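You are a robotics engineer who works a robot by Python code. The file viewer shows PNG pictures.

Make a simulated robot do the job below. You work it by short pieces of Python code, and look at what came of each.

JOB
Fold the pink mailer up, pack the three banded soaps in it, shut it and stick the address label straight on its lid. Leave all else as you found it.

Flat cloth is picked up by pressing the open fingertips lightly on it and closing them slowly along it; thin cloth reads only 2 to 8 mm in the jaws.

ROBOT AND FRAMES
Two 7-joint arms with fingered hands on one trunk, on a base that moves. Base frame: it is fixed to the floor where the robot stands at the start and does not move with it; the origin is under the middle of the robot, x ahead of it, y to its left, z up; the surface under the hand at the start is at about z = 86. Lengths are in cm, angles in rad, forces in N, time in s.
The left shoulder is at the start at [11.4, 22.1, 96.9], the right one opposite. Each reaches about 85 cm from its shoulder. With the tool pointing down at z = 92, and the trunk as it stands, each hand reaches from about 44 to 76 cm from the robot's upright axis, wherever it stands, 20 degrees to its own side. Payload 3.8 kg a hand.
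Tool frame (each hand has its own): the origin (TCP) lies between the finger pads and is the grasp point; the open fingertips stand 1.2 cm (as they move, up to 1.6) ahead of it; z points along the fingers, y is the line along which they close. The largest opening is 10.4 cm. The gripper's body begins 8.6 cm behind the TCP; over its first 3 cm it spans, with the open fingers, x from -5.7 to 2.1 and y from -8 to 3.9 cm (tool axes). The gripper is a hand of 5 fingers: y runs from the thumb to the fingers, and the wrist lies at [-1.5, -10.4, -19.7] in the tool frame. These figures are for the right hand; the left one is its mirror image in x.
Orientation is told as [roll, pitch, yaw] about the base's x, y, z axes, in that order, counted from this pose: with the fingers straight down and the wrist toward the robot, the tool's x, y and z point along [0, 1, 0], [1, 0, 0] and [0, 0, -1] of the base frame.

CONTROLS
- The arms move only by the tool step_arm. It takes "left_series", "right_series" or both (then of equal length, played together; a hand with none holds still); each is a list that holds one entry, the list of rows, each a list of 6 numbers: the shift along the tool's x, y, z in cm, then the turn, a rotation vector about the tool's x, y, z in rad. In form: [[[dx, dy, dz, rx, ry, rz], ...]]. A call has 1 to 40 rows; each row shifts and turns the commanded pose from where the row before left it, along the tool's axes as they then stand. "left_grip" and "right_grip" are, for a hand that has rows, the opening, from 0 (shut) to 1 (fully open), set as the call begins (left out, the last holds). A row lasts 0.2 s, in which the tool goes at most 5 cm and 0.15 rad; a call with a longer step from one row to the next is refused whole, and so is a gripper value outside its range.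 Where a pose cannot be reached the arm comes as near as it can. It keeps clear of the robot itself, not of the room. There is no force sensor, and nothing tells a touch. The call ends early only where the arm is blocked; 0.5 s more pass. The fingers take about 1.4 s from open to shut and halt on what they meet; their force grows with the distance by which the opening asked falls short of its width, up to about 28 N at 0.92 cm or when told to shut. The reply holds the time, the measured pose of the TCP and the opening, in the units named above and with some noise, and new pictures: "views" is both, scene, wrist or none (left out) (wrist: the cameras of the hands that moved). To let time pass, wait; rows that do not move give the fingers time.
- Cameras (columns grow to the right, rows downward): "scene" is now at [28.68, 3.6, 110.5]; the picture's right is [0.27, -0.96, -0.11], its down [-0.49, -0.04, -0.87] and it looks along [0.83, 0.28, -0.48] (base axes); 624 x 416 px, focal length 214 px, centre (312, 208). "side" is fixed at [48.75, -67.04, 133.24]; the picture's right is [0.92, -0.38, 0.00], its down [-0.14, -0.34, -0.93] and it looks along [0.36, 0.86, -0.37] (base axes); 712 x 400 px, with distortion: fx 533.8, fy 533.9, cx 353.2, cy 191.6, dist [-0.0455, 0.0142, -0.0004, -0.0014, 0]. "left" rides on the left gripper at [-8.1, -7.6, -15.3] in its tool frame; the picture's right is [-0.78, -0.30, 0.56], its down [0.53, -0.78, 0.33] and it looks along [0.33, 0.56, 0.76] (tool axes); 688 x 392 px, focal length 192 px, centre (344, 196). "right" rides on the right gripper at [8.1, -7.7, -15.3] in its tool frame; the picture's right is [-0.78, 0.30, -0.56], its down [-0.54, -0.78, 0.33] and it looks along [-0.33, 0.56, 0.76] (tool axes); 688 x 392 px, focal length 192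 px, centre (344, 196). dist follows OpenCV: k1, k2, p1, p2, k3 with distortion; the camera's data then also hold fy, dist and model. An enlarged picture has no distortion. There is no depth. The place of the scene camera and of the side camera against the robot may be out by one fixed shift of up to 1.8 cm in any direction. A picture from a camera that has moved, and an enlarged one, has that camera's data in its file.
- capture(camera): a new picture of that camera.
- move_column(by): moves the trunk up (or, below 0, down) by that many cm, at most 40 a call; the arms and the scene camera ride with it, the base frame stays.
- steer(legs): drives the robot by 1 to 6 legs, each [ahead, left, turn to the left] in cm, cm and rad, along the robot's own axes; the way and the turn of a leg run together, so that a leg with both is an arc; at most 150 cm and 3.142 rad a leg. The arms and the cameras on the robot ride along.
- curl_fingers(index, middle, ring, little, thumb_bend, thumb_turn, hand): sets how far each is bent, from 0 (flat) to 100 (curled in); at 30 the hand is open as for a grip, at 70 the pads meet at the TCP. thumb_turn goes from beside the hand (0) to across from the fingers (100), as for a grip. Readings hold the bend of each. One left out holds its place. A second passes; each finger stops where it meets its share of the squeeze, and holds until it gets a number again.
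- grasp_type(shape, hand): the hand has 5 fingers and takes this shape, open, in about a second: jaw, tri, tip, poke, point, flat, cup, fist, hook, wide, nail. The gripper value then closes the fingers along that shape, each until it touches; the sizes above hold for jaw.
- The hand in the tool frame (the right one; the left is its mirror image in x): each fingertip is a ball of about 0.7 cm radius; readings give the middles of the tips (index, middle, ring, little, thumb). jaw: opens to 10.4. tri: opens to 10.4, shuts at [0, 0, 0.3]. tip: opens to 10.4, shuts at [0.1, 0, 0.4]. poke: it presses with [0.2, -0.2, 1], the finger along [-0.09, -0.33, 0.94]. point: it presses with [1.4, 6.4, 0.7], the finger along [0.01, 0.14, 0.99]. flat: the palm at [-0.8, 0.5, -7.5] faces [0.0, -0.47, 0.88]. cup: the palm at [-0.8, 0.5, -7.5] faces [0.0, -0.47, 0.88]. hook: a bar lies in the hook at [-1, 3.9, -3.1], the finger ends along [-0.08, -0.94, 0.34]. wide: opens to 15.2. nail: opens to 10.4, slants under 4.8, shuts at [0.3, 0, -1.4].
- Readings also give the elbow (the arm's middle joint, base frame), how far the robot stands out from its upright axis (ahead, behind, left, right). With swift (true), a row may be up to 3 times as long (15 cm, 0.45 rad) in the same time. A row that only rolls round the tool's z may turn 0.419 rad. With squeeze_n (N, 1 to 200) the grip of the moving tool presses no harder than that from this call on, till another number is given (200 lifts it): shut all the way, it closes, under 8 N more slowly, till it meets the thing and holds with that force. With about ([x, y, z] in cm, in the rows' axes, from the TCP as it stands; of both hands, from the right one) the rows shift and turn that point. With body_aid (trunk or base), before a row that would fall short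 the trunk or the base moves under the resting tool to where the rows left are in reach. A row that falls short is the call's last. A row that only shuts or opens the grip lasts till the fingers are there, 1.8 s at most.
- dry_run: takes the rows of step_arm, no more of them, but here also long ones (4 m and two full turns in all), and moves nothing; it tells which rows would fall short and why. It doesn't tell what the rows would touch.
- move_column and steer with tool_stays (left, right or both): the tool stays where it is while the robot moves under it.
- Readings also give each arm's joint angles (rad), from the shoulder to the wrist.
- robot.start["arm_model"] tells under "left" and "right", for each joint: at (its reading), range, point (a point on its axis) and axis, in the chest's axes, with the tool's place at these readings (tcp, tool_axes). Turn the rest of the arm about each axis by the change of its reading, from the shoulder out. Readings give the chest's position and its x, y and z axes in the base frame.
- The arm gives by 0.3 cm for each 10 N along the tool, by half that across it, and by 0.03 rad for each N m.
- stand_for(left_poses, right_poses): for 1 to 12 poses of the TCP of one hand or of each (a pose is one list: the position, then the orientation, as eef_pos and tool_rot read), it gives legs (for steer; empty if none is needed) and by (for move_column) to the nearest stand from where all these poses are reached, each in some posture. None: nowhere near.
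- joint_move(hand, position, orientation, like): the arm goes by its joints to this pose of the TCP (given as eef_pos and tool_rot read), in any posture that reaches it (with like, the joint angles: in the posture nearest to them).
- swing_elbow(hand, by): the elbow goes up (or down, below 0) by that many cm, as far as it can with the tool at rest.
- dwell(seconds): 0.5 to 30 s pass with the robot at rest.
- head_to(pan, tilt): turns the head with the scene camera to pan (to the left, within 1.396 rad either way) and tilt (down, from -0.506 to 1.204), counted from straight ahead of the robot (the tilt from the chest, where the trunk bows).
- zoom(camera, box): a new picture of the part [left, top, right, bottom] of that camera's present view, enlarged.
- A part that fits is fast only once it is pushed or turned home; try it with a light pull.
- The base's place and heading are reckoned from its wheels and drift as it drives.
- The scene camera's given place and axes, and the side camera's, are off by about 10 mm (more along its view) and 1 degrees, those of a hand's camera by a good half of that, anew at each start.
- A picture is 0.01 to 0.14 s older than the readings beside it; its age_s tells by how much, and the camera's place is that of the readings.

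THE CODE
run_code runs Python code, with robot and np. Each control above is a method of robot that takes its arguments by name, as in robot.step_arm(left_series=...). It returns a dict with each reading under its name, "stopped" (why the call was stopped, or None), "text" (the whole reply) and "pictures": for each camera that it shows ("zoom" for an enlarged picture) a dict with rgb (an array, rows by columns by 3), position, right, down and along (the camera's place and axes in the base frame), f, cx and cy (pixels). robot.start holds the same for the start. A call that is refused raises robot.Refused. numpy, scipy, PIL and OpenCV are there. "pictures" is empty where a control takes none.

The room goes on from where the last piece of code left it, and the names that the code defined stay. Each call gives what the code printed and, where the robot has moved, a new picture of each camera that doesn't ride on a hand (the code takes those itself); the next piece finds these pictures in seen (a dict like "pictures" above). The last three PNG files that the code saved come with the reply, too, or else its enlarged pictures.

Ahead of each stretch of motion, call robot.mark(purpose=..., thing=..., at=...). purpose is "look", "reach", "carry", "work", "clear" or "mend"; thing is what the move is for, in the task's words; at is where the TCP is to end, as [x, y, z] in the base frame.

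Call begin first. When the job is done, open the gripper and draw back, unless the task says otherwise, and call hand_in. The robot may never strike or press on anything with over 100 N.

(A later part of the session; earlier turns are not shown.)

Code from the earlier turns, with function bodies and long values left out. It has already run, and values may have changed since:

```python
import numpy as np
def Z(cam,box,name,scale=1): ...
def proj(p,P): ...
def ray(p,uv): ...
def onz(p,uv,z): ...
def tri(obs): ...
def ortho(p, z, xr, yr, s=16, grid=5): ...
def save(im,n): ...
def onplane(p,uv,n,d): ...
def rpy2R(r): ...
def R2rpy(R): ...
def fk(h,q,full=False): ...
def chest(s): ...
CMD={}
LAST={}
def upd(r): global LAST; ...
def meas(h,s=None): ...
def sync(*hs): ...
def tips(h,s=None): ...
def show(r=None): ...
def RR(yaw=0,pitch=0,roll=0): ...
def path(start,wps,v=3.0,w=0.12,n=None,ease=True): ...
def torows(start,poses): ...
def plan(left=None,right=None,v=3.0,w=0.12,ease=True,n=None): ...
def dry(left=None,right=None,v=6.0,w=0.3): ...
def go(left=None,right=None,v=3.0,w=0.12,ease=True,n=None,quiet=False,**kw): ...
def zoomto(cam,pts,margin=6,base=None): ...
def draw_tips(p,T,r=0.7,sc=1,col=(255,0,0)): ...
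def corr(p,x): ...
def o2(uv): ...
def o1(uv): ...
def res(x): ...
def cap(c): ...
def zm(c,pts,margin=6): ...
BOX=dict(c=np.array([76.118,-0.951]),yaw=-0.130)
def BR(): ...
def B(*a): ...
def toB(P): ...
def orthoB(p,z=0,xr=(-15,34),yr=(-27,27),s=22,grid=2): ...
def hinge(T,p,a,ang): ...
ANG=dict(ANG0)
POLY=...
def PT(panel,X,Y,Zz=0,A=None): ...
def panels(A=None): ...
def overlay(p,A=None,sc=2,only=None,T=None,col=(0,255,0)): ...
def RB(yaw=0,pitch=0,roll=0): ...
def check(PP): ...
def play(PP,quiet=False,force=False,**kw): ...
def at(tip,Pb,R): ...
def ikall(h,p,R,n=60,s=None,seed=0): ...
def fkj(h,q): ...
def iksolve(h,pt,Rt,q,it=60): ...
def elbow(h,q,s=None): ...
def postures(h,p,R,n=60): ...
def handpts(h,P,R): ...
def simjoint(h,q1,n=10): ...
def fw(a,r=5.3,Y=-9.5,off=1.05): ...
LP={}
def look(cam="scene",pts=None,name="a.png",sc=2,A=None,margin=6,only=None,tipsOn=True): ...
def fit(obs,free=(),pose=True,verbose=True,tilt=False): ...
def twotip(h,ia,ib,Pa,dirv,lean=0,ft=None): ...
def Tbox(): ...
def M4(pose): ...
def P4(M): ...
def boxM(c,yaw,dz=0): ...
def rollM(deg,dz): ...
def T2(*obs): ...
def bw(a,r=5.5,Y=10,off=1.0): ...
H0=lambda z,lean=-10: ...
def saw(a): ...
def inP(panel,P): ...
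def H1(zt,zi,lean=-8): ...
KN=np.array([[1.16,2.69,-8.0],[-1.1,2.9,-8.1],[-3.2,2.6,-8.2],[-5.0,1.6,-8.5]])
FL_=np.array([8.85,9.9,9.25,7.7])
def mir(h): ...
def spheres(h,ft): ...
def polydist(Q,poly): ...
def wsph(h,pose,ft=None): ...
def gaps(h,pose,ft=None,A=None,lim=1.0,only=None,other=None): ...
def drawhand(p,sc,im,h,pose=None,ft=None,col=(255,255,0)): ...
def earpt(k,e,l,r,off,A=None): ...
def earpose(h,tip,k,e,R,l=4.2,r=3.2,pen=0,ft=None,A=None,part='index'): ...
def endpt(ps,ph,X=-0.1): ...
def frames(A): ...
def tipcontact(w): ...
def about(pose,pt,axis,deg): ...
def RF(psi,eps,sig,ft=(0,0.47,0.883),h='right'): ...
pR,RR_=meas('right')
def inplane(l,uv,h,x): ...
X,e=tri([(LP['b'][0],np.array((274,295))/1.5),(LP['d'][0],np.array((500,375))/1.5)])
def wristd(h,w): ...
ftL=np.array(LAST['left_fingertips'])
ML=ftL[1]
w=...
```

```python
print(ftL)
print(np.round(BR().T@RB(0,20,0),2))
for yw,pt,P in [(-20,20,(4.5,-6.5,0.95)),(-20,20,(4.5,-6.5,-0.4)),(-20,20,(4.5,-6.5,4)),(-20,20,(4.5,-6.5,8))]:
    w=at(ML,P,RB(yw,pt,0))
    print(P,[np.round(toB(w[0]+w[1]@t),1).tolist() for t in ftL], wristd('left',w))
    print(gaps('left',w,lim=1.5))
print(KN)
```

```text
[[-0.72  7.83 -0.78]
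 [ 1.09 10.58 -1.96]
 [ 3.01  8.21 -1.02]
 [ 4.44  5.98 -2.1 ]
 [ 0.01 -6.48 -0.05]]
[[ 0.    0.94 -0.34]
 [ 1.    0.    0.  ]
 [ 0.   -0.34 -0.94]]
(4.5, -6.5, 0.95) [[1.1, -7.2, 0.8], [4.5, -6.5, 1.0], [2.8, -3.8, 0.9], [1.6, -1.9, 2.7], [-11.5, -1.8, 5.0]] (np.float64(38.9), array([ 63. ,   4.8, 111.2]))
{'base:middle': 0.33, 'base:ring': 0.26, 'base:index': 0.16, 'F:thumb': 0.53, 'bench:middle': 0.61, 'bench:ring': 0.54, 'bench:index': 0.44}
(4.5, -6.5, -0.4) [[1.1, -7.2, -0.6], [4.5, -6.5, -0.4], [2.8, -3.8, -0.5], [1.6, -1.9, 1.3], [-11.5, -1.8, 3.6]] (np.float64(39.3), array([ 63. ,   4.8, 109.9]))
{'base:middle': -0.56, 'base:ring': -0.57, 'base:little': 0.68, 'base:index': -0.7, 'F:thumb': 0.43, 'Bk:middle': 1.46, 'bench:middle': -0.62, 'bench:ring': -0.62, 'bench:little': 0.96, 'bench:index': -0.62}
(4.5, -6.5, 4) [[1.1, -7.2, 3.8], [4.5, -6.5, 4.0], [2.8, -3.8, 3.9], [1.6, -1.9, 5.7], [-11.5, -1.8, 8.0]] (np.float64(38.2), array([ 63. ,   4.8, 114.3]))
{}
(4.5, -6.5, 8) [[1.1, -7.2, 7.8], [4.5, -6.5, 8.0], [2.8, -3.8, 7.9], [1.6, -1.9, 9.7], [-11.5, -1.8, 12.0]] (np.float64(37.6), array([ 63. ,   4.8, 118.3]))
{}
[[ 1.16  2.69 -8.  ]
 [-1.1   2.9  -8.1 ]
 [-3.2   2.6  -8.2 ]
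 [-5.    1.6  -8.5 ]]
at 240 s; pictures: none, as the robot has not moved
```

```python
def TB(w,ft): return [np.round(toB(w[0]+w[1]@np.array(t)),1).tolist() for t in ft]
def parts(h,w,ft=None):
    P,Rd,N=wsph(h,w,ft); out={}
    for n in ['thumb','palm','wrist','cam']:
        Q=np.array([toB(p) for p in P[N==n]]); out[n]=(np.round(Q[0],1).tolist(),np.round(Q[-1],1).tolist())
    return out
HL=at(ML,(4.5,-6.5,0.55),RB(-20,20,0))   # about where the hand will really stand
for ty in (-5.5,-4.5,-3.5,-2.5):
    f=ftL.copy(); f[4]=(0,ty,0.35)
    print(ty,TB(HL,f)[4],[(F,gaps('left',HL,f,dict(ANG,F=F),lim=2,only=['F']).get('F:thumb')) for F in (65,70,75,80,85,90)])
print(parts('left',HL))
ftR=np.array(LAST['right_fingertips']); MR=ftR[1]; print(ftR)
for e,P in [(-7,(-9.3,-15.3,4)),(45,(-4.8,-14.4,4)),(90,(-3.1,-11.8,4)),(120,(-3.2,-9.7,4)),(145,(-4.1,-8.1,4))]:
    w=at(MR,P,RF(88,15,0))
    print(e,TB(w,ftR),wristd('right',w)); print('   ',gaps('right',w,ftR,dict(ANG,F=82,eFR=e),lim=1.2,other=('left',HL)), gaps('left',HL,ftL,dict(ANG,F=82,eFR=e),lim=1.2,only=['eFR']))
print(parts('right',w))
```

```text
-5.5 [-10.8, -2.1, 3.9] [(65, 0.53), (70, 1.0), (75, 1.38), (80, 1.79), (85, None), (90, None)]
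-4.5 [-9.9, -2.4, 3.5] [(65, -0.09), (70, 0.44), (75, 0.85), (80, 1.28), (85, 1.76), (90, None)]
-3.5 [-9.0, -2.7, 3.2] [(65, -0.65), (70, -0.22), (75, 0.23), (80, 0.69), (85, 1.2), (90, 1.53)]
-2.5 [-8.2, -3.1, 2.9] [(65, -0.79), (70, -0.94), (75, -0.45), (80, 0.03), (85, 0.39), (90, 0.65)]
{'thumb': ([-5.9, -5.3, 13.1], [-11.5, -1.8, 4.6]), 'palm': ([-2.1, -5.9, 10.4], [-4.1, -1.2, 16.7]), 'wrist': ([-5.8, -2.3, 19.3], [-8.2, -1.4, 24.4]), 'cam': ([-10.9, -11.2, 20.5], [-11.5, -11.6, 22.0])}
[[ 0.58  8.36 -1.52]
 [-1.1   8.37 -1.35]
 [-2.84  8.42 -1.66]
 [-4.59  7.6  -3.61]
 [ 0.05 -8.28 -1.58]]
-7 [[-9.2, -15.0, 5.7], [-9.3, -15.3, 4.0], [-9.1, -16.0, 2.4], [-9.0, -18.5, 1.2], [-24.1, -22.2, 7.2]] (np.float64(31.3), array([ 37. , -24.3,  96.5]))
    {'eFR:middle': -0.11, 'eFR:ring': 0.44, 'eFR:little': 1.15, 'eFR:index': 0.43, 'other index/thumb': 10.3} {}
45 [[-4.7, -14.1, 5.7], [-4.8, -14.4, 4.0], [-4.6, -15.1, 2.4], [-4.5, -17.6, 1.2], [-19.6, -21.3, 7.2]] (np.float64(34.2), array([ 41.4, -25.6,  96.5]))
    {'eFR:middle': -0.13, 'eFR:ring': 0.4, 'eFR:index': -0.55, 'oR:little': 0.62, 'sR:little': 0.63, 'iR:little': 0.75, 'other index/index': 6.8} {}
90 [[-3.0, -11.5, 5.7], [-3.1, -11.8, 4.0], [-2.9, -12.5, 2.4], [-2.8, -15.0, 1.2], [-17.9, -18.7, 7.2]] (np.float64(35.8), array([ 44.1, -24. ,  96.5]))
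    {'eFR:middle': -0.07, 'eFR:ring': 0.63, 'eFR:index': -0.35, 'oR:little': 0.62, 'sR:little': 1.04, 'iR:little': 1.12, 'other index/index': 3.8} {}
120 [[-3.1, -9.4, 5.7], [-3.2, -9.7, 4.0], [-3.0, -10.4, 2.4], [-2.9, -12.9, 1.2], [-18.0, -16.6, 7.2]] (np.float64(36.2), array([ 44.9, -22.1,  96.5]))
    {'eFR:middle': -0.02, 'eFR:ring': 0.55, 'eFR:index': -0.11, 'oR:little': 0.62, 'bench:little': 0.9, 'other index/index': 2.1} {'eFR:index': 0.89}
145 [[-4.0, -7.8, 5.7], [-4.1, -8.1, 4.0], [-3.9, -8.8, 2.4], [-3.8, -11.3, 1.2], [-18.9, -15.0, 7.2]] (np.float64(36.0), array([ 44.9, -20.3,  96.5]))
    {'base:little': 0.62, 'eFR:middle': -0.03, 'eFR:ring': 0.32, 'eFR:index': 0.06, 'oR:little': 0.62, 'bench:little': 0.9, 'other index/index': 2.1} {}
{'thumb': ([-10.6, -20.2, 9.8], [-18.9, -15.0, 7.2]), 'palm': ([-7.2, -17.3, 8.3], [-9.9, -24.8, 6.4]), 'wrist': ([-10.9, -27.0, 8.7], [-12.9, -32.1, 10.1]), 'cam': ([-12.4, -25.6, 18.8], [-12.6, -27.0, 19.8])}
at 240 s; pictures: none, as the robot has not moved
```

```python
from scipy.spatial.transform import Rotation as Rot_
def interp(w0,w1,t):
    dr=Rot_.from_matrix(w0[1].T@w1[1]).as_rotvec()
    return (w0[0]+(w1[0]-w0[0])*t, w0[1]@Rot_.from_rotvec(dr*t).as_matrix())
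def sweep(h,W,ft=None,A=None,other=None,n=6,lim=1.2,start=None):
    W=[start or CMD[h]]+list(W)
    if other is not None:
        oh,OW=other; OW=[CMD[oh]]+list(OW)
    for i in range(len(W)-1):
        best={}
        for t in np.linspace(0,1,n+1)[1:]:
            w=interp(W[i],W[i+1],t)
            o=None
            if other is not None:
                o=(oh, interp(OW[min(i,len(OW)-1)],OW[min(i+1,len(OW)-1)],t))
            g=gaps(h,w,ft,A,lim=lim,other=o)
            for k_,v_ in g.items():
                if k_.startswith('other') and v_>4: continue
                best[k_]=min(best.get(k_,99),v_)
        print(h,i,best)
print(POLY['eFR'], POLY['eBR'], POLY['wR'], POLY['iL'], POLY['flap'])
WL=[at(ML,(4.8,-7.5,9),RB(-28,18,0)), at(ML,(4.5,-6.5,4),RB(-20,20,0)), at(ML,(4.5,-6.5,1.2),RB(-20,20,0))]
WR=[at(MR,(-3,-22,9.5),RF(55,30,-35)), at(MR,(-8,-22,7),RF(80,24,-10)), at(MR,(-10,-20,4.5),RF(88,22,0))]
sweep('left',WL,ftL,other=('right',WR)); sweep('right',WR,ftR)
print(dry(left=WL,right=WR))
Rc_=CMD['right'][1]; fdir=BR().T@Rc_@np.array([0,0.47,0.883]); print(fdir, np.degrees(np.arctan2(fdir[1],fdir[0])), np.degrees(np.arcsin(-fdir[2])), BR().T@Rc_[:,0])
for s_ in (-90,-60,-35,0): print(s_, np.round(BR().T@RF(13,55,s_)[:,0],2))
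```

```text
[(-6.92, -11), (-12.9, -11), (-12.65, -14.7), (-11.3, -17.2), (-7.3, -17.2), (-6.92, -16.8)] [(6.92, -11), (12.9, -11), (12.65, -14.7), (11.3, -17.2), (7.3, -17.2), (6.92, -16.8)] [(13.35, -10.2), (13.6, -11.3), (14.3, -12.3), (16, -13.9), (18.8, -15.75), (23.4, -15.75), (25.35, -10.2)] [(-6.35, 18.48), (6.35, 18.48), (6.05, 24.78), (-6.05, 24.78)] [(26, -9.72), (26, 9.72), (30, 9.72), (31.4, 9.1), (32, 7.7), (32, -7.7), (31.4, -9.1), (30, -9.72)]
left 0 {}
left 1 {}
left 2 {'F:thumb': 0.57, 'base:middle': 0.58, 'base:ring': 0.51, 'base:index': 0.41, 'bench:index': 0.69, 'bench:middle': 0.86, 'bench:ring': 0.79}
right 0 {}
right 1 {}
right 2 {}
right hand would fall short: row 1, 2, 3, 4, 5 (row 1: joint 4 at its end (1 is at the shoulder); short by 0.5 cm and 0.087 rad; another posture of the arm reaches the last pose; with body_aid the robot looks for a place from which the rows are in reach)
left fingertips at the last pose, as now bent (base frame): [[68.4, -4.4, 87.5], [71.9, -5.3, 87.7], [71.5, -2.1, 87.6], [71.4, 0.1, 89.4], [59.7, 6.1, 91.6]]
right fingertips at the last pose, as now bent (base frame): [[53.1, -10.4, 92.6], [52.8, -10.9, 90.9], [52.6, -11.7, 89.5], [51.5, -14.0, 88.6], [36.7, -9.8, 94.9]]
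{'stopped': None, 'text': 'right hand would fall short: row 1, 2, 3, 4, 5 (row 1: joint 4 at its end (1 is at the shoulder); short by 0.5 cm and 0.087 rad; another posture of the arm reaches the last pose; with body_aid the robot looks for a place from which the rows are in reach)\nleft fingertips at the last pose, as now bent (base frame): [[68.4, -4.4, 87.5], [71.9, -5.3, 87.7], [71.5, -2.1, 87.6], [71.4, 0.1, 89.4], [59.7, 6.1, 91.6]]\nright fingertips at the last pose, as now bent (base frame): [[53.1, -10.4, 92.6], [52.8, -10.9, 90.9], [52.6, -11.7, 89.5], [51.5, -14.0, 88.6], [36.7, -9.8, 94.9]]', 'right hand would fall short': 'row 1, 2, 3, 4, 5 (row 1: joint 4 at its end (1 is at the shoulder); short by 0.5 cm and 0.087 rad; another posture of the arm reaches the last pose; with body_aid the robot looks for a place from which the rows are in reach)', 'left fingertips at the last pose, as now bent (base frame)': [[68.4, -4.4, 87.5], [71.9, -5.3, 87.7], [71.5, -2.1, 87.6], [71.4, 0.1, 89.4], [59.7, 6.1, 91.6]], 'right fingertips at the last pose, as now bent (base frame)': [[53.1, -10.4, 92.6], [52.8, -10.9, 90.9], [52.6, -11.7, 89.5], [51.5, -14.0, 88.6], [36.7, -9.8, 94.9]], 'pictures': {}}
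[ 0.393  0.094 -0.915] 13.436255822815143 66.19447941858319 [-0.224  0.975  0.004]
-90 [-0.22  0.97  0.  ]
-60 [0.2  0.94 0.29]
-35 [0.52 0.71 0.47]
0 [0.8  0.18 0.57]
at 240 s; pictures: scene, side
```

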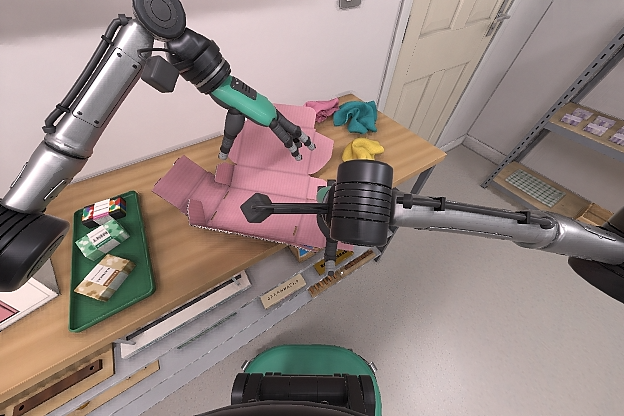

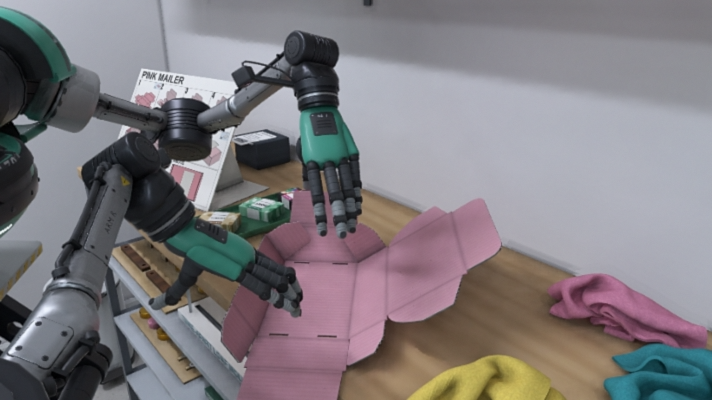

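```python
def dr(**k):
    r=dry(**k); t=r['text'].split('\n')
    print([x for x in t if 'fingertips' not in x])
WR=[at(MR,(1.5,-19.5,8.5),RF(66,42,-42)), at(MR,(-3.5,-21,5.5),RF(88,24,-8)), at(MR,(-10,-19.5,3.8),RF(90,20,0))]
print([wristd('right',w)[0] for w in WR])
sweep('left',WL,ftL,other=('right',WR)); sweep('right',WR,ftR)
dr(left=WL,right=WR)
print(TB(WR[-1],ftR))
```

```text
[np.float64(28.0), np.float64(32.1), np.float64(29.7)]
left 0 {}
left 1 {}
left 2 {'F:thumb': 0.57, 'base:middle': 0.58, 'base:ring': 0.51, 'base:index': 0.41, 'bench:index': 0.69, 'bench:middle': 0.86, 'bench:ring': 0.79}
right 0 {}
right 1 {}
right 2 {}
every row is in reach
left fingertips at the last pose, as now bent (base frame): [[68.4, -4.4, 87.5], [71.9, -5.3, 87.7], [71.5, -2.1, 87.6], [71.4, 0.1, 89.4], [59.7, 6.1, 91.6]]
right fingertips at the last pose, as now bent (base frame): [[53.3, -10.0, 91.9], [53.0, -10.4, 90.2], [52.9, -11.2, 88.7], [51.9, -13.5, 87.8], [36.8, -10.1, 94.0]]
['every row is in reach']
[[-9.9, -19.1, 5.4], [-10.0, -19.5, 3.8], [-9.8, -20.3, 2.3], [-9.6, -22.9, 1.3], [-24.6, -26.6, 7.6]]
at 240 s; pictures: scene, side
```

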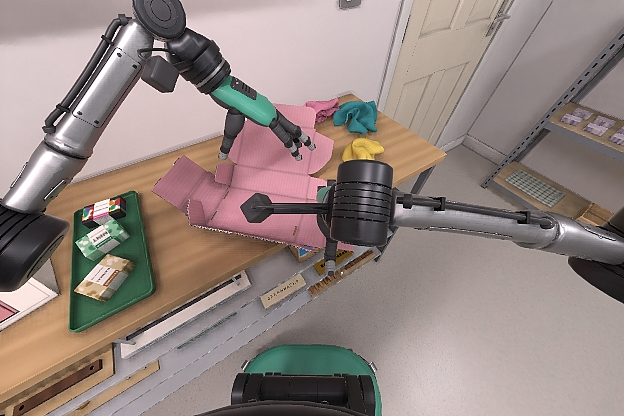

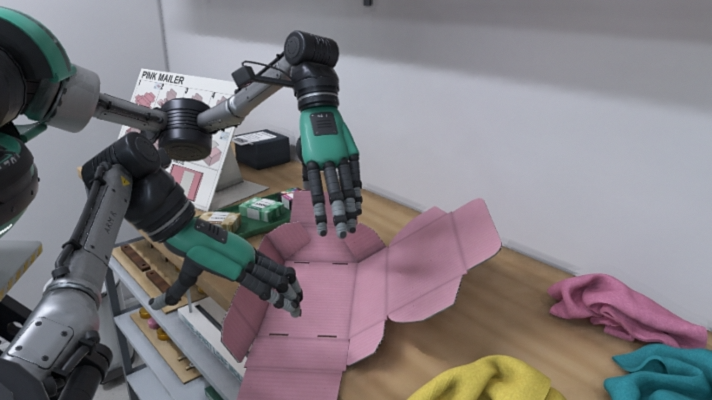

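```python
HLc=at(ML,(4.5,-6.5,-0.3),RB(-20,20,0))
robot.mark(purpose='reach',thing='pink mailer (hold its floor, reach the front right ear)',at=np.round(HLc[0],1).tolist())
go(left=WL,right=WR,v=3.0,w=0.13)
go(left=[HLc],v=0.8)
show()
print([np.round(toB(t),1).tolist() for t in tips('left')])
look('scene',name='a.png',sc=2); look('side',name='b.png',sc=2)
```

```text
t 244.1 stopped: None
left [63.88, 1.77, 89.4] [-0.001, 0.353, -0.824] err [-0.12  0.19 -0.01] gap 12.79 bend [16.0, 0.0, 14.0, 26.0, 24.0, 99.0] elbow [51.21, 34.79, 103.31] q [0.7, 0.66, -0.84, 2.03, 0.81, -1.61, 0.42]
right [44.99, -8.69, 92.32] [1.258, 0.163, -0.012] err [-0.05  0.02  0.12] gap 15.2 bend [14.0, 16.0, 12.0, 0.0, 0.0, 100.0] elbow [3.95, -36.93, 104.23] q [-0.6, 0.82, -0.1, 2.36, 1.65, -0.63, 0.26]
t 245.4 stopped: None
left [64.06, 1.53, 88.57] [-0.001, 0.318, -0.822] err [ 0.06 -0.05  0.66] gap 12.72 bend [17.0, 0.0, 15.0, 26.0, 18.0, 100.0] elbow [50.86, 34.92, 102.79] q [0.67, 0.67, -0.84, 2.04, 0.78, -1.56, 0.42]
right [44.89, -8.65, 92.18] [1.26, 0.16, -0.011] err [-0.15  0.06 -0.02] gap 15.2 bend [14.0, 16.0, 12.0, 0.0, 0.0, 100.0] elbow [3.96, -37.11, 104.36] q [-0.6, 0.82, -0.1, 2.36, 1.65, -0.63, 0.26]
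t 245.4 stopped: None
left [64.06, 1.53, 88.57] [-0.001, 0.318, -0.822] err [ 0.06 -0.05  0.66] gap 12.72 bend [17.0, 0.0, 15.0, 26.0, 18.0, 100.0] elbow [50.86, 34.92, 102.79] q [0.67, 0.67, -0.84, 2.04, 0.78, -1.56, 0.42]
right [44.89, -8.65, 92.18] [1.26, 0.16, -0.011] err [-0.15  0.06 -0.02] gap 15.2 bend [14.0, 16.0, 12.0, 0.0, 0.0, 100.0] elbow [3.96, -37.11, 104.36] q [-0.6, 0.82, -0.1, 2.36, 1.65, -0.63, 0.26]
[[0.9, -7.2, 0.4], [4.6, -6.5, 0.7], [2.9, -3.7, 0.7], [1.7, -1.9, 2.3], [-11.6, -1.9, 4.3]]
at 245 s; pictures: scene, side, a.png, b.png
```

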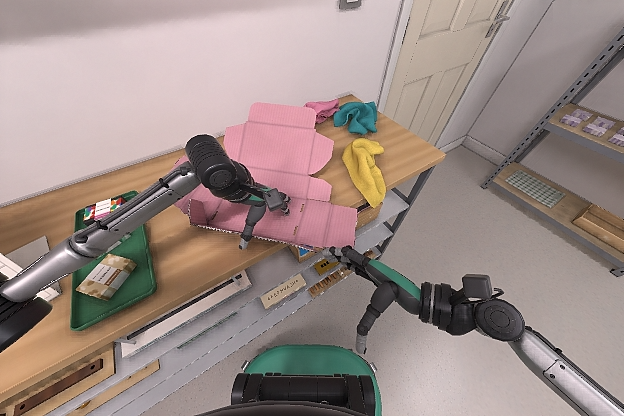

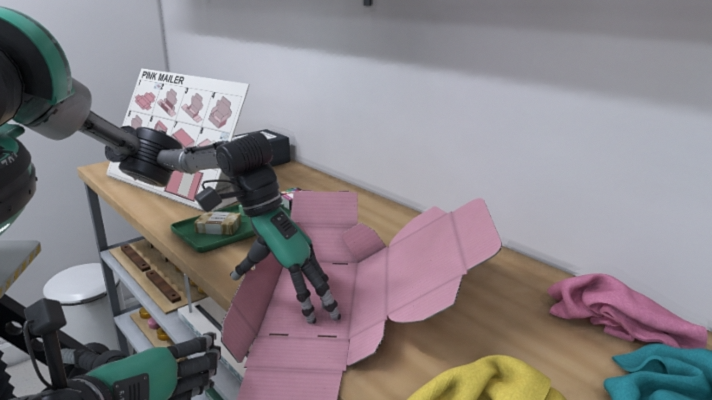

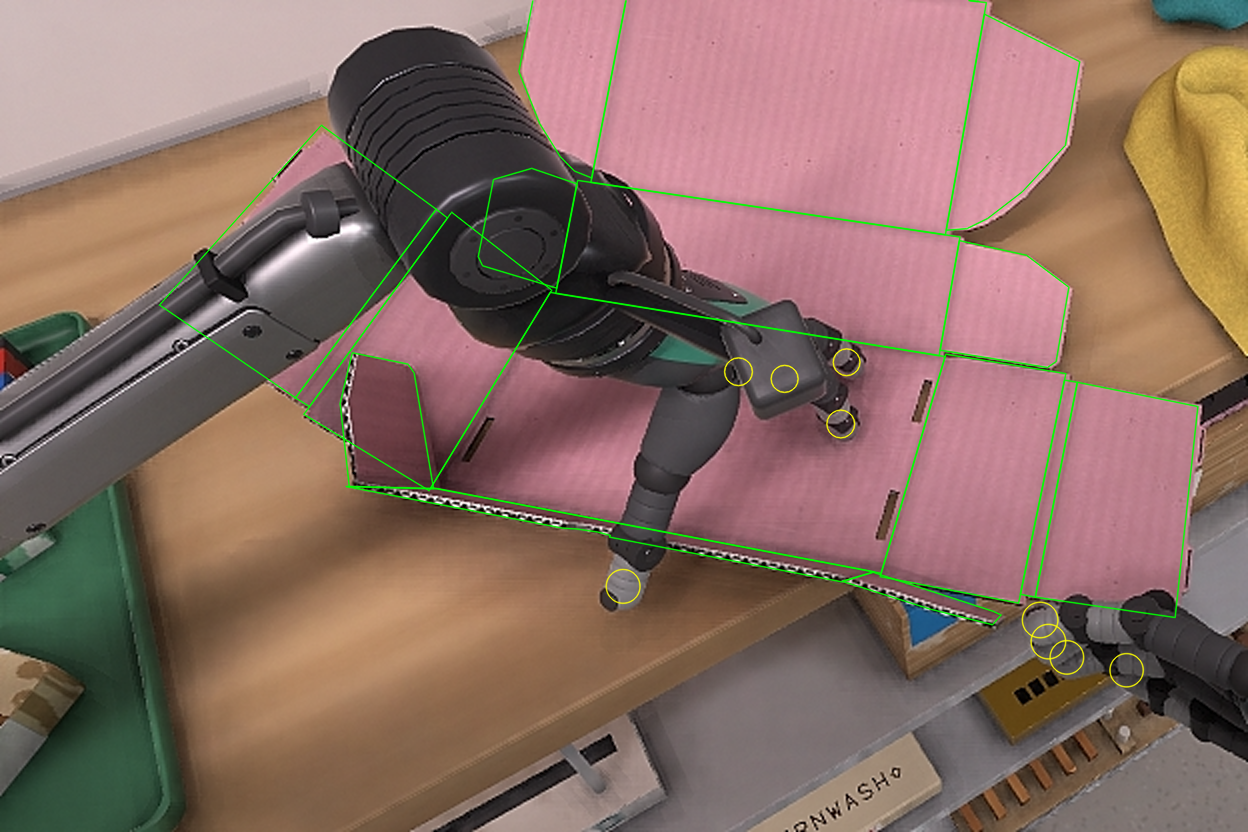

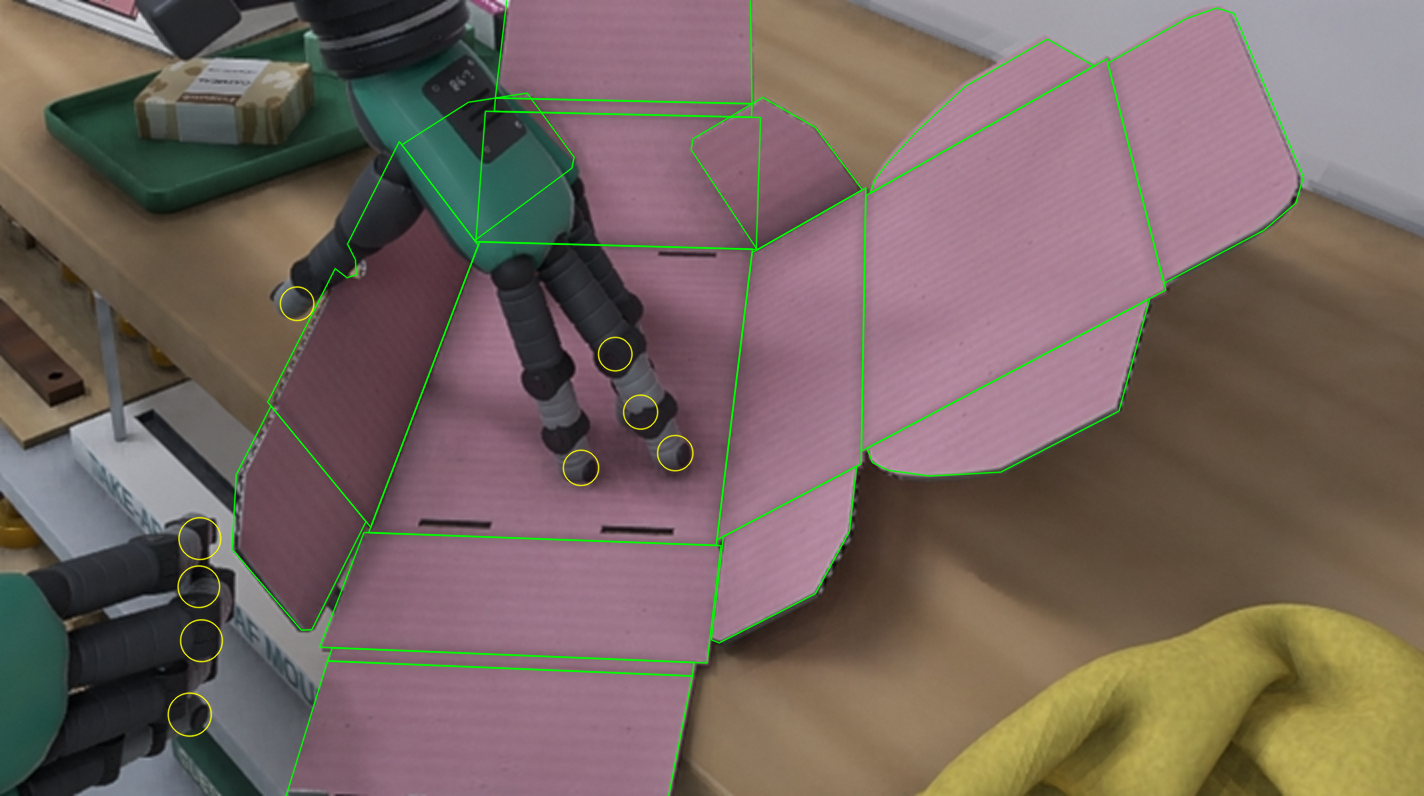

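```python
robot.mark(purpose='work',thing='pink mailer front wall (push upright with the thumb)',at=np.round(CMD['left'][0],1).tolist())
r=robot.curl_fingers(hand='left',thumb_bend=57); upd(r); show()
print([np.round(toB(t),1).tolist() for t in tips('left')], LAST['left_fingertips'])
A=dict(ANG,F=80)
look('scene',name='a.png',sc=2,A=A); look('side',name='b.png',sc=2,A=A)
```

```text
t 246.8 stopped: None
left [63.89, 1.57, 88.49] [0.006, 0.32, -0.82] err [-0.11 -0.01  0.58] gap 8.43 bend [10.0, 0.0, 13.0, 26.0, 38.0, 100.0] elbow [50.86, 34.92, 102.79] q [0.67, 0.67, -0.85, 2.04, 0.78, -1.57, 0.42]
right [44.91, -8.64, 92.18] [1.26, 0.16, -0.011] err [-0.13  0.07 -0.02] gap 15.2 bend [14.0, 16.0, 12.0, 0.0, 0.0, 100.0] elbow [4.33, -36.96, 104.21] q [-0.6, 0.82, -0.1, 2.36, 1.65, -0.63, 0.26]
[[1.6, -7.7, 0.4], [4.5, -6.6, 0.6], [2.8, -3.9, 0.4], [1.5, -1.9, 2.2], [-7.6, -4.1, 2.3]] [[-0.91, 8.46, -1.06], [1.09, 10.58, -1.96], [3.02, 8.31, -0.97], [4.44, 5.98, -2.1], [-0.73, -1.53, 0.22]]
at 247 s; pictures: scene, side, a.png, b.png
```

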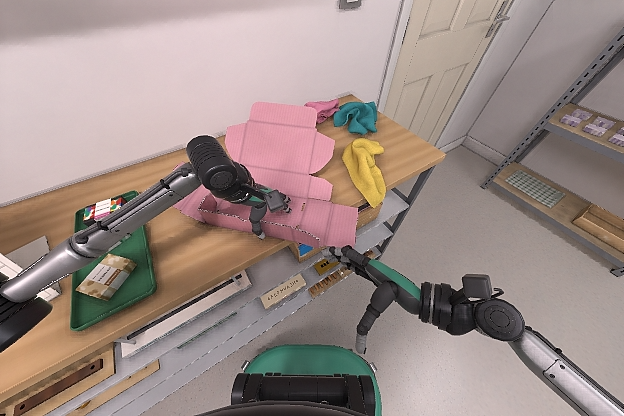

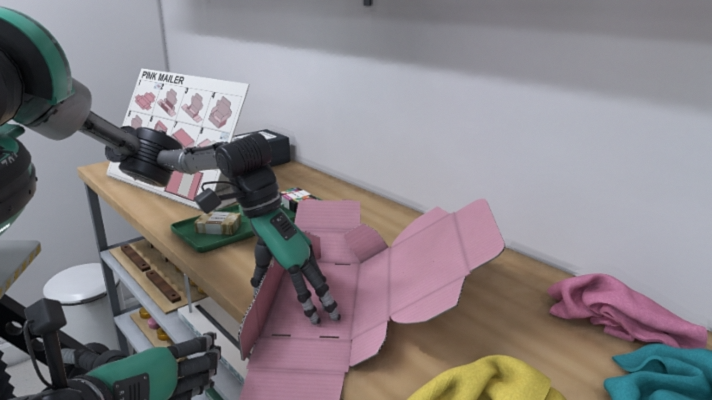

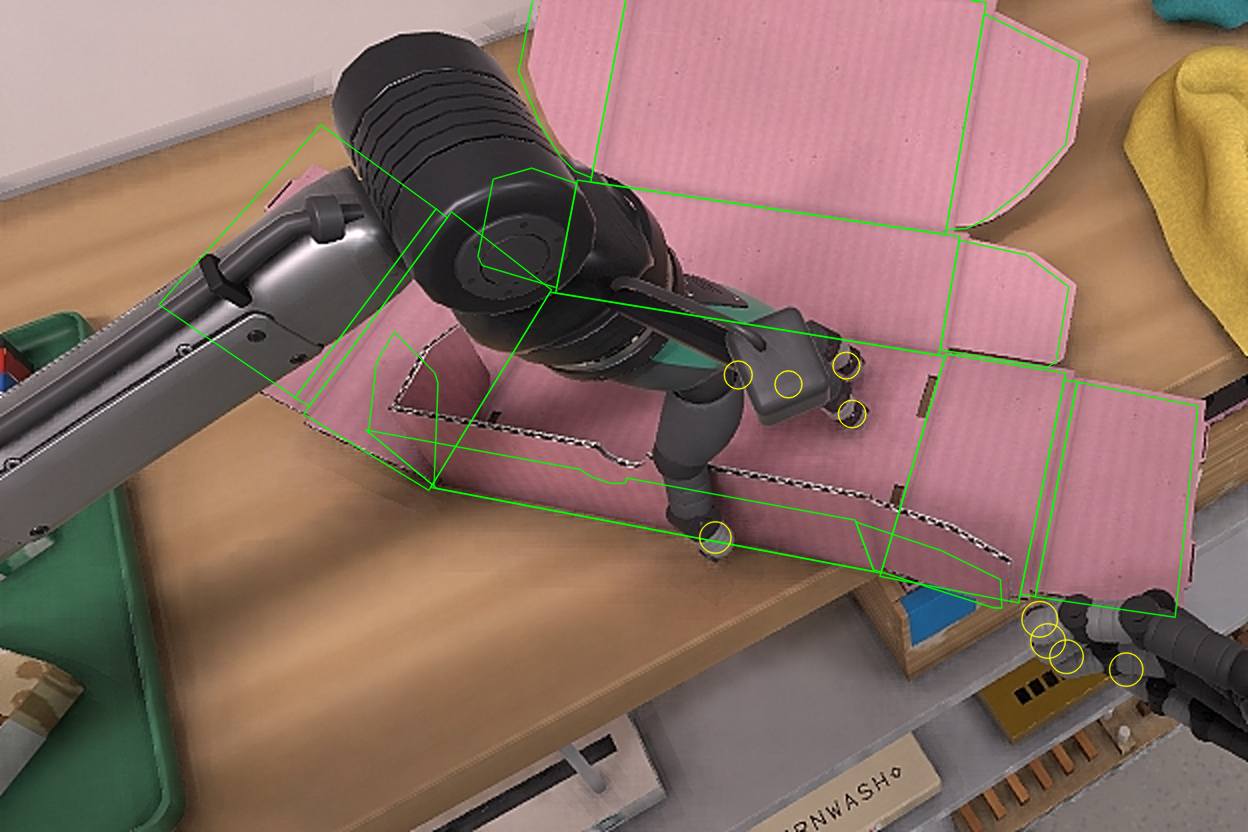

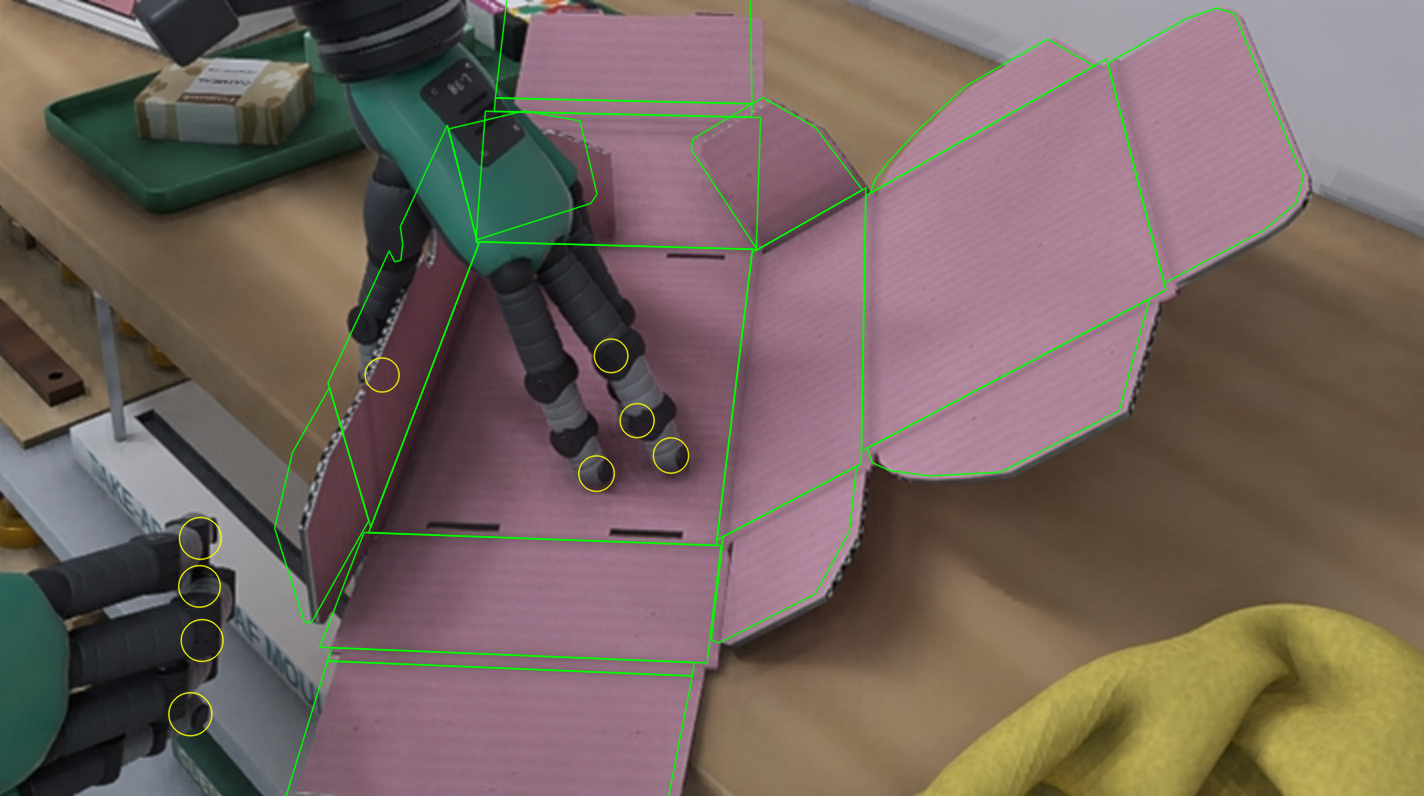

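```python
fit([('b',(531,15),'iL',-6.05,24.78),('b',(763,19),'iL',6.05,24.78),('a',(393,406),'eFL',-12.9,11),('a',(873,498),'eFR',-12.9,-11),('a',(1012,560),'eFR',-11.3,-17.2),
     ('b',(612,153),'eFL',-11.3,17.2),('a',(1086,60),'wR',23.4,-15.75),('b',(1055,37),'wL',23.4,15.75),('a',(1204,405),'iR',6.05,-24.78),('b',(718,668),'oR',6.8,-17.8),('a',(1077,287),'eBR',11.3,-17.2),('a',(262,394),'oL',-6.8,17.8)],free=('F','oL','eFL','eFR','Bk'))
print(BOX,ANG)
look('scene',name='a.png',sc=2); look('side',name='b.png',sc=2)
```

```text
BOX [71.22  2.16] -0.4851 {'F': 89.9, 'oL': 33.5, 'eFL': 81.6, 'eFR': -6.9, 'Bk': 34.8} res [0.24 0.16 0.35 0.41 0.34 0.02 0.09 0.04 0.19 0.3  0.27 2.09]
{'c': array([71.219,  2.164]), 'yaw': np.float64(-0.4850517724672675)} {'F': np.float64(89.91706240177648), 'Bk': np.float64(34.76025403148478), 'eFL': np.float64(81.57416043542133), 'eFR': np.float64(-6.857389911929825), 'eBL': 80, 'eBR': 0, 'oL': np.float64(33.51280388808513), 'oR': 0, 'sL': 0.5, 'sR': 0, 'iL': 0.5, 'iR': 0, 'lid': 0, 'wL': 0, 'wR': 0, 'flap': 0, 'roll': 0, 'pitch': 0, 'dz': 0, 'tip': 0}
at 247 s; pictures: a.png, b.png
```

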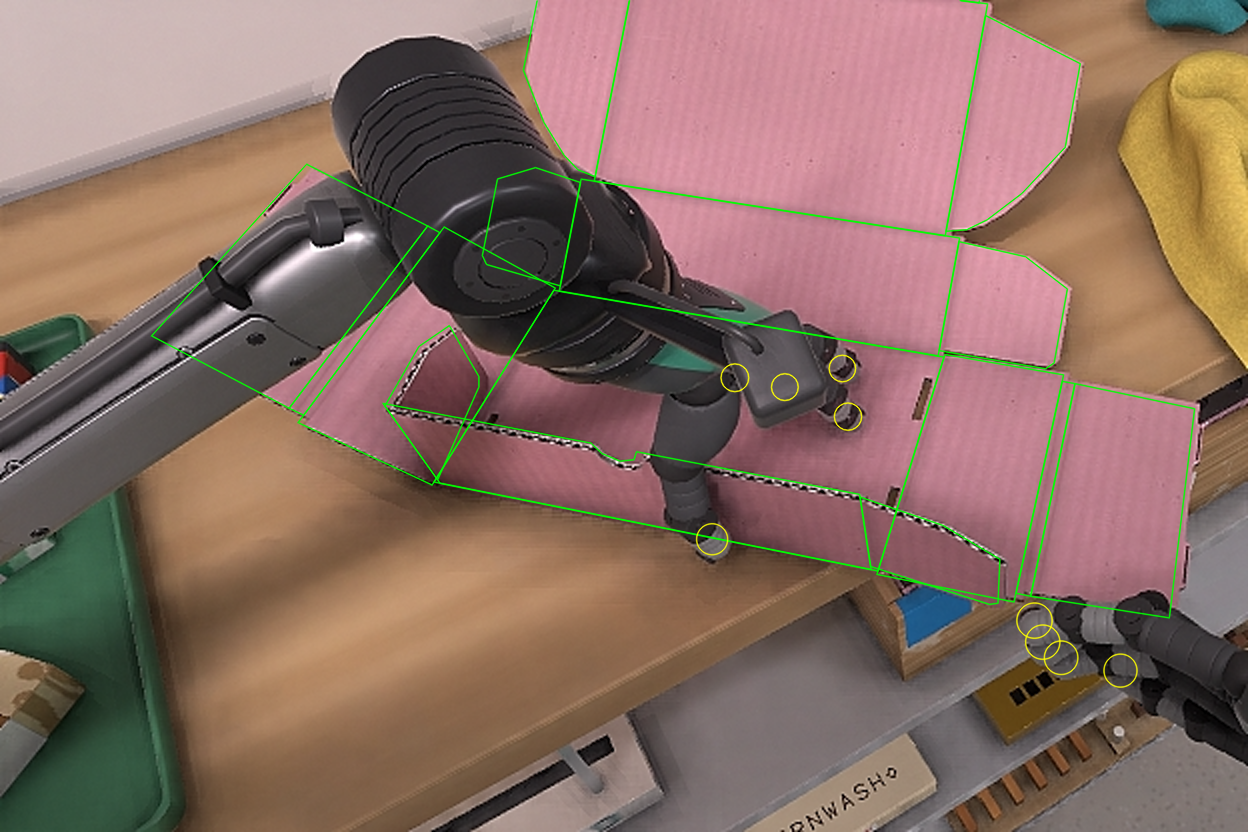

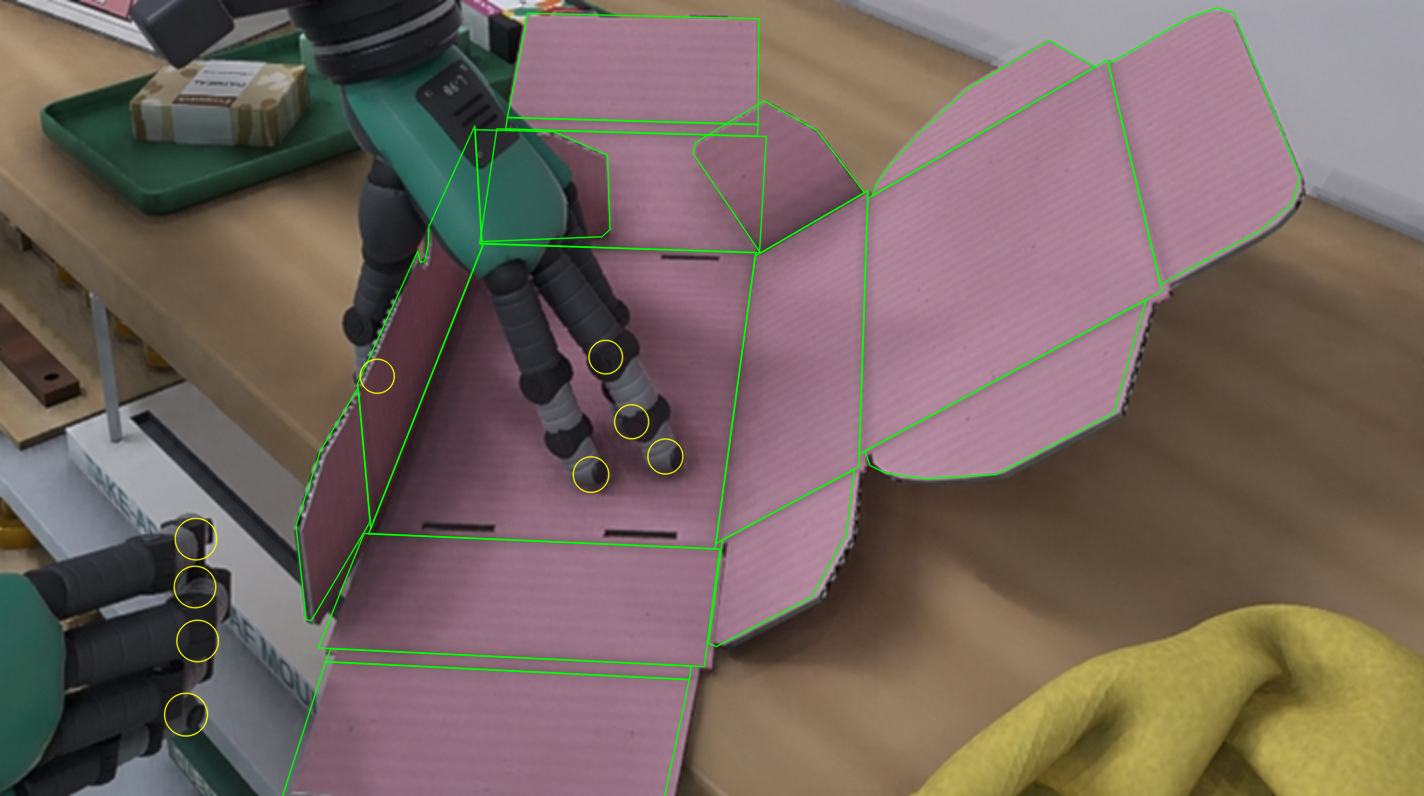

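```python
ftLn=np.array(LAST['left_fingertips']); HLm=meas('left')
for e in (90,100,110,120,130,140,150): print(e,gaps('left',HLm,ftLn,dict(ANG,eFR=e),lim=1.5,only=['eFR']))
def earp(e,l=4.0,z=3.6,off=0.8):
    a=np.radians(e); d=np.array([np.sin(a),-np.cos(a)]); n=np.array([-np.cos(a),-np.sin(a)])
    p=np.array([-6.62,-11])+l*d+off*n
    return (p[0],p[1],z)
WE=[]
for e,off in [(-7,2.0),(15,1.0),(40,1.1),(65,1.1),(90,1.0),(110,0.9),(128,0.8),(143,0.7)]:
    w=at(MR,earp(e,3.9,3.6,off),RF(90,18,0)); WE.append(w)
    print(e,np.round(earp(e,3.9,3.6,off),1),gaps('right',w,ftR,dict(ANG,eFR=e),lim=0.9,other=('left',HLm)))
dr(right=WE)
```

```text
90 {}
100 {}
110 {'eFR:index': 0.98}
120 {'eFR:index': 0.3}
130 {'eFR:index': 0.49}
140 {'eFR:index': 1.3}
150 {}
-7 [ -9.1 -14.6   3.6] {'eFR:little': 0.7, 'eFR:ring': 0.5, 'eFR:middle': -0.0, 'other index/thumb': 8.7}
15 [ -6.6 -15.    3.6] {'eFR:middle': 0.03, 'eFR:ring': 0.14, 'eFR:index': -0.04, 'oR:little': 0.51, 'sR:little': 0.39, 'iR:little': 0.4, 'other index/index': 8.1}
40 [ -5.  -14.7   3.6] {'eFR:middle': 0.23, 'eFR:ring': 0.58, 'eFR:index': -0.07, 'oR:little': 0.41, 'sR:little': 0.39, 'iR:little': 0.48, 'other index/index': 6.9}
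65 [ -3.6 -13.6   3.6] {'eFR:middle': 0.23, 'eFR:ring': 0.85, 'eFR:index': -0.14, 'oR:little': 0.39, 'sR:little': 0.54, 'iR:little': 0.69, 'other index/index': 5.4}
90 [ -2.7 -12.    3.6] {'eFR:middle': 0.13, 'eFR:index': -0.24, 'oR:little': 0.39, 'sR:little': 0.89, 'other index/index': 3.6}
110 [ -2.6 -10.5   3.6] {'eFR:middle': 0.03, 'eFR:ring': 0.82, 'eFR:index': -0.29, 'oR:little': 0.39, 'bench:little': 0.68, 'other index/index': 2.2}
128 [-3.1 -9.2  3.6] {'eFR:middle': -0.07, 'eFR:ring': 0.66, 'eFR:index': -0.31, 'oR:little': 0.39, 'bench:little': 0.67, 'other index/index': 1.5}
143 [-3.7 -8.3  3.6] {'base:little': 0.43, 'eFR:middle': -0.17, 'eFR:ring': 0.45, 'eFR:index': -0.33, 'oR:little': 0.39, 'bench:little': 0.67, 'other index/index': 1.6}
every row is in reach
right fingertips at the last pose, as now bent (base frame): [[64.2, -3.1, 91.7], [64.0, -3.5, 90.1], [63.8, -4.2, 88.5], [62.9, -6.6, 87.6], [47.7, -3.1, 93.5]]
['every row is in reach']
at 247 s; pictures: scene, side
```

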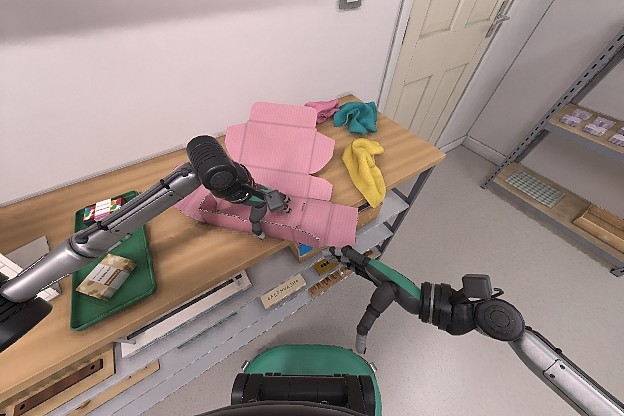

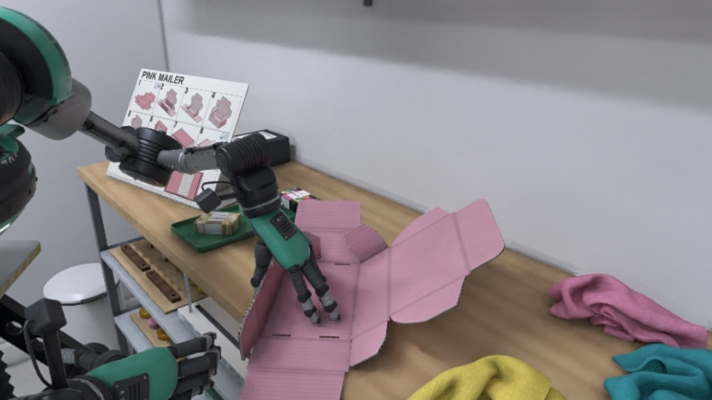

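```python
WE=[at(MR,(-9.5,-15.0,3.7),RF(90,18,0))]+[at(MR,earp(e,3.9,3.7,off),RF(90,18,0)) for e,off in [(15,1.0),(40,1.1),(65,1.1),(90,1.0),(110,0.9),(128,0.8),(143,0.7)]]
robot.mark(purpose='work',thing='pink mailer front right ear (fold in)',at=np.round(WE[-1][0],1).tolist())
go(right=WE,v=1.6)
print([np.round(toB(t),1).tolist() for t in tips('right')])
A=dict(ANG,eFR=143)
look('scene',name='a.png',sc=2,A=A); look('side',name='b.png',sc=2,A=A)
```

```text
t 250.4 stopped: None
left [63.9, 1.64, 88.48] [0.007, 0.319, -0.825] err [-0.1   0.06  0.57] gap 7.03 bend [13.0, 0.0, 13.0, 24.0, 81.0, 86.0] elbow [50.86, 34.92, 102.79] q [0.67, 0.67, -0.85, 2.04, 0.78, -1.56, 0.42]
right [55.79, -1.77, 92.06] [1.294, 0.139, -0.016] err [-0.12 -0.05  0.04] gap 15.21 bend [14.0, 16.0, 12.0, 0.0, 0.0, 100.0] elbow [14.69, -32.56, 95.99] q [-0.07, 0.55, -0.49, 2.11, 1.28, -0.67, 0.59]
[[-3.9, -8.0, 5.6], [-3.8, -8.4, 3.8], [-3.6, -9.2, 2.2], [-3.2, -11.7, 1.3], [-18.4, -15.7, 7.3]]
at 250 s; pictures: scene, side, a.png, b.png
```

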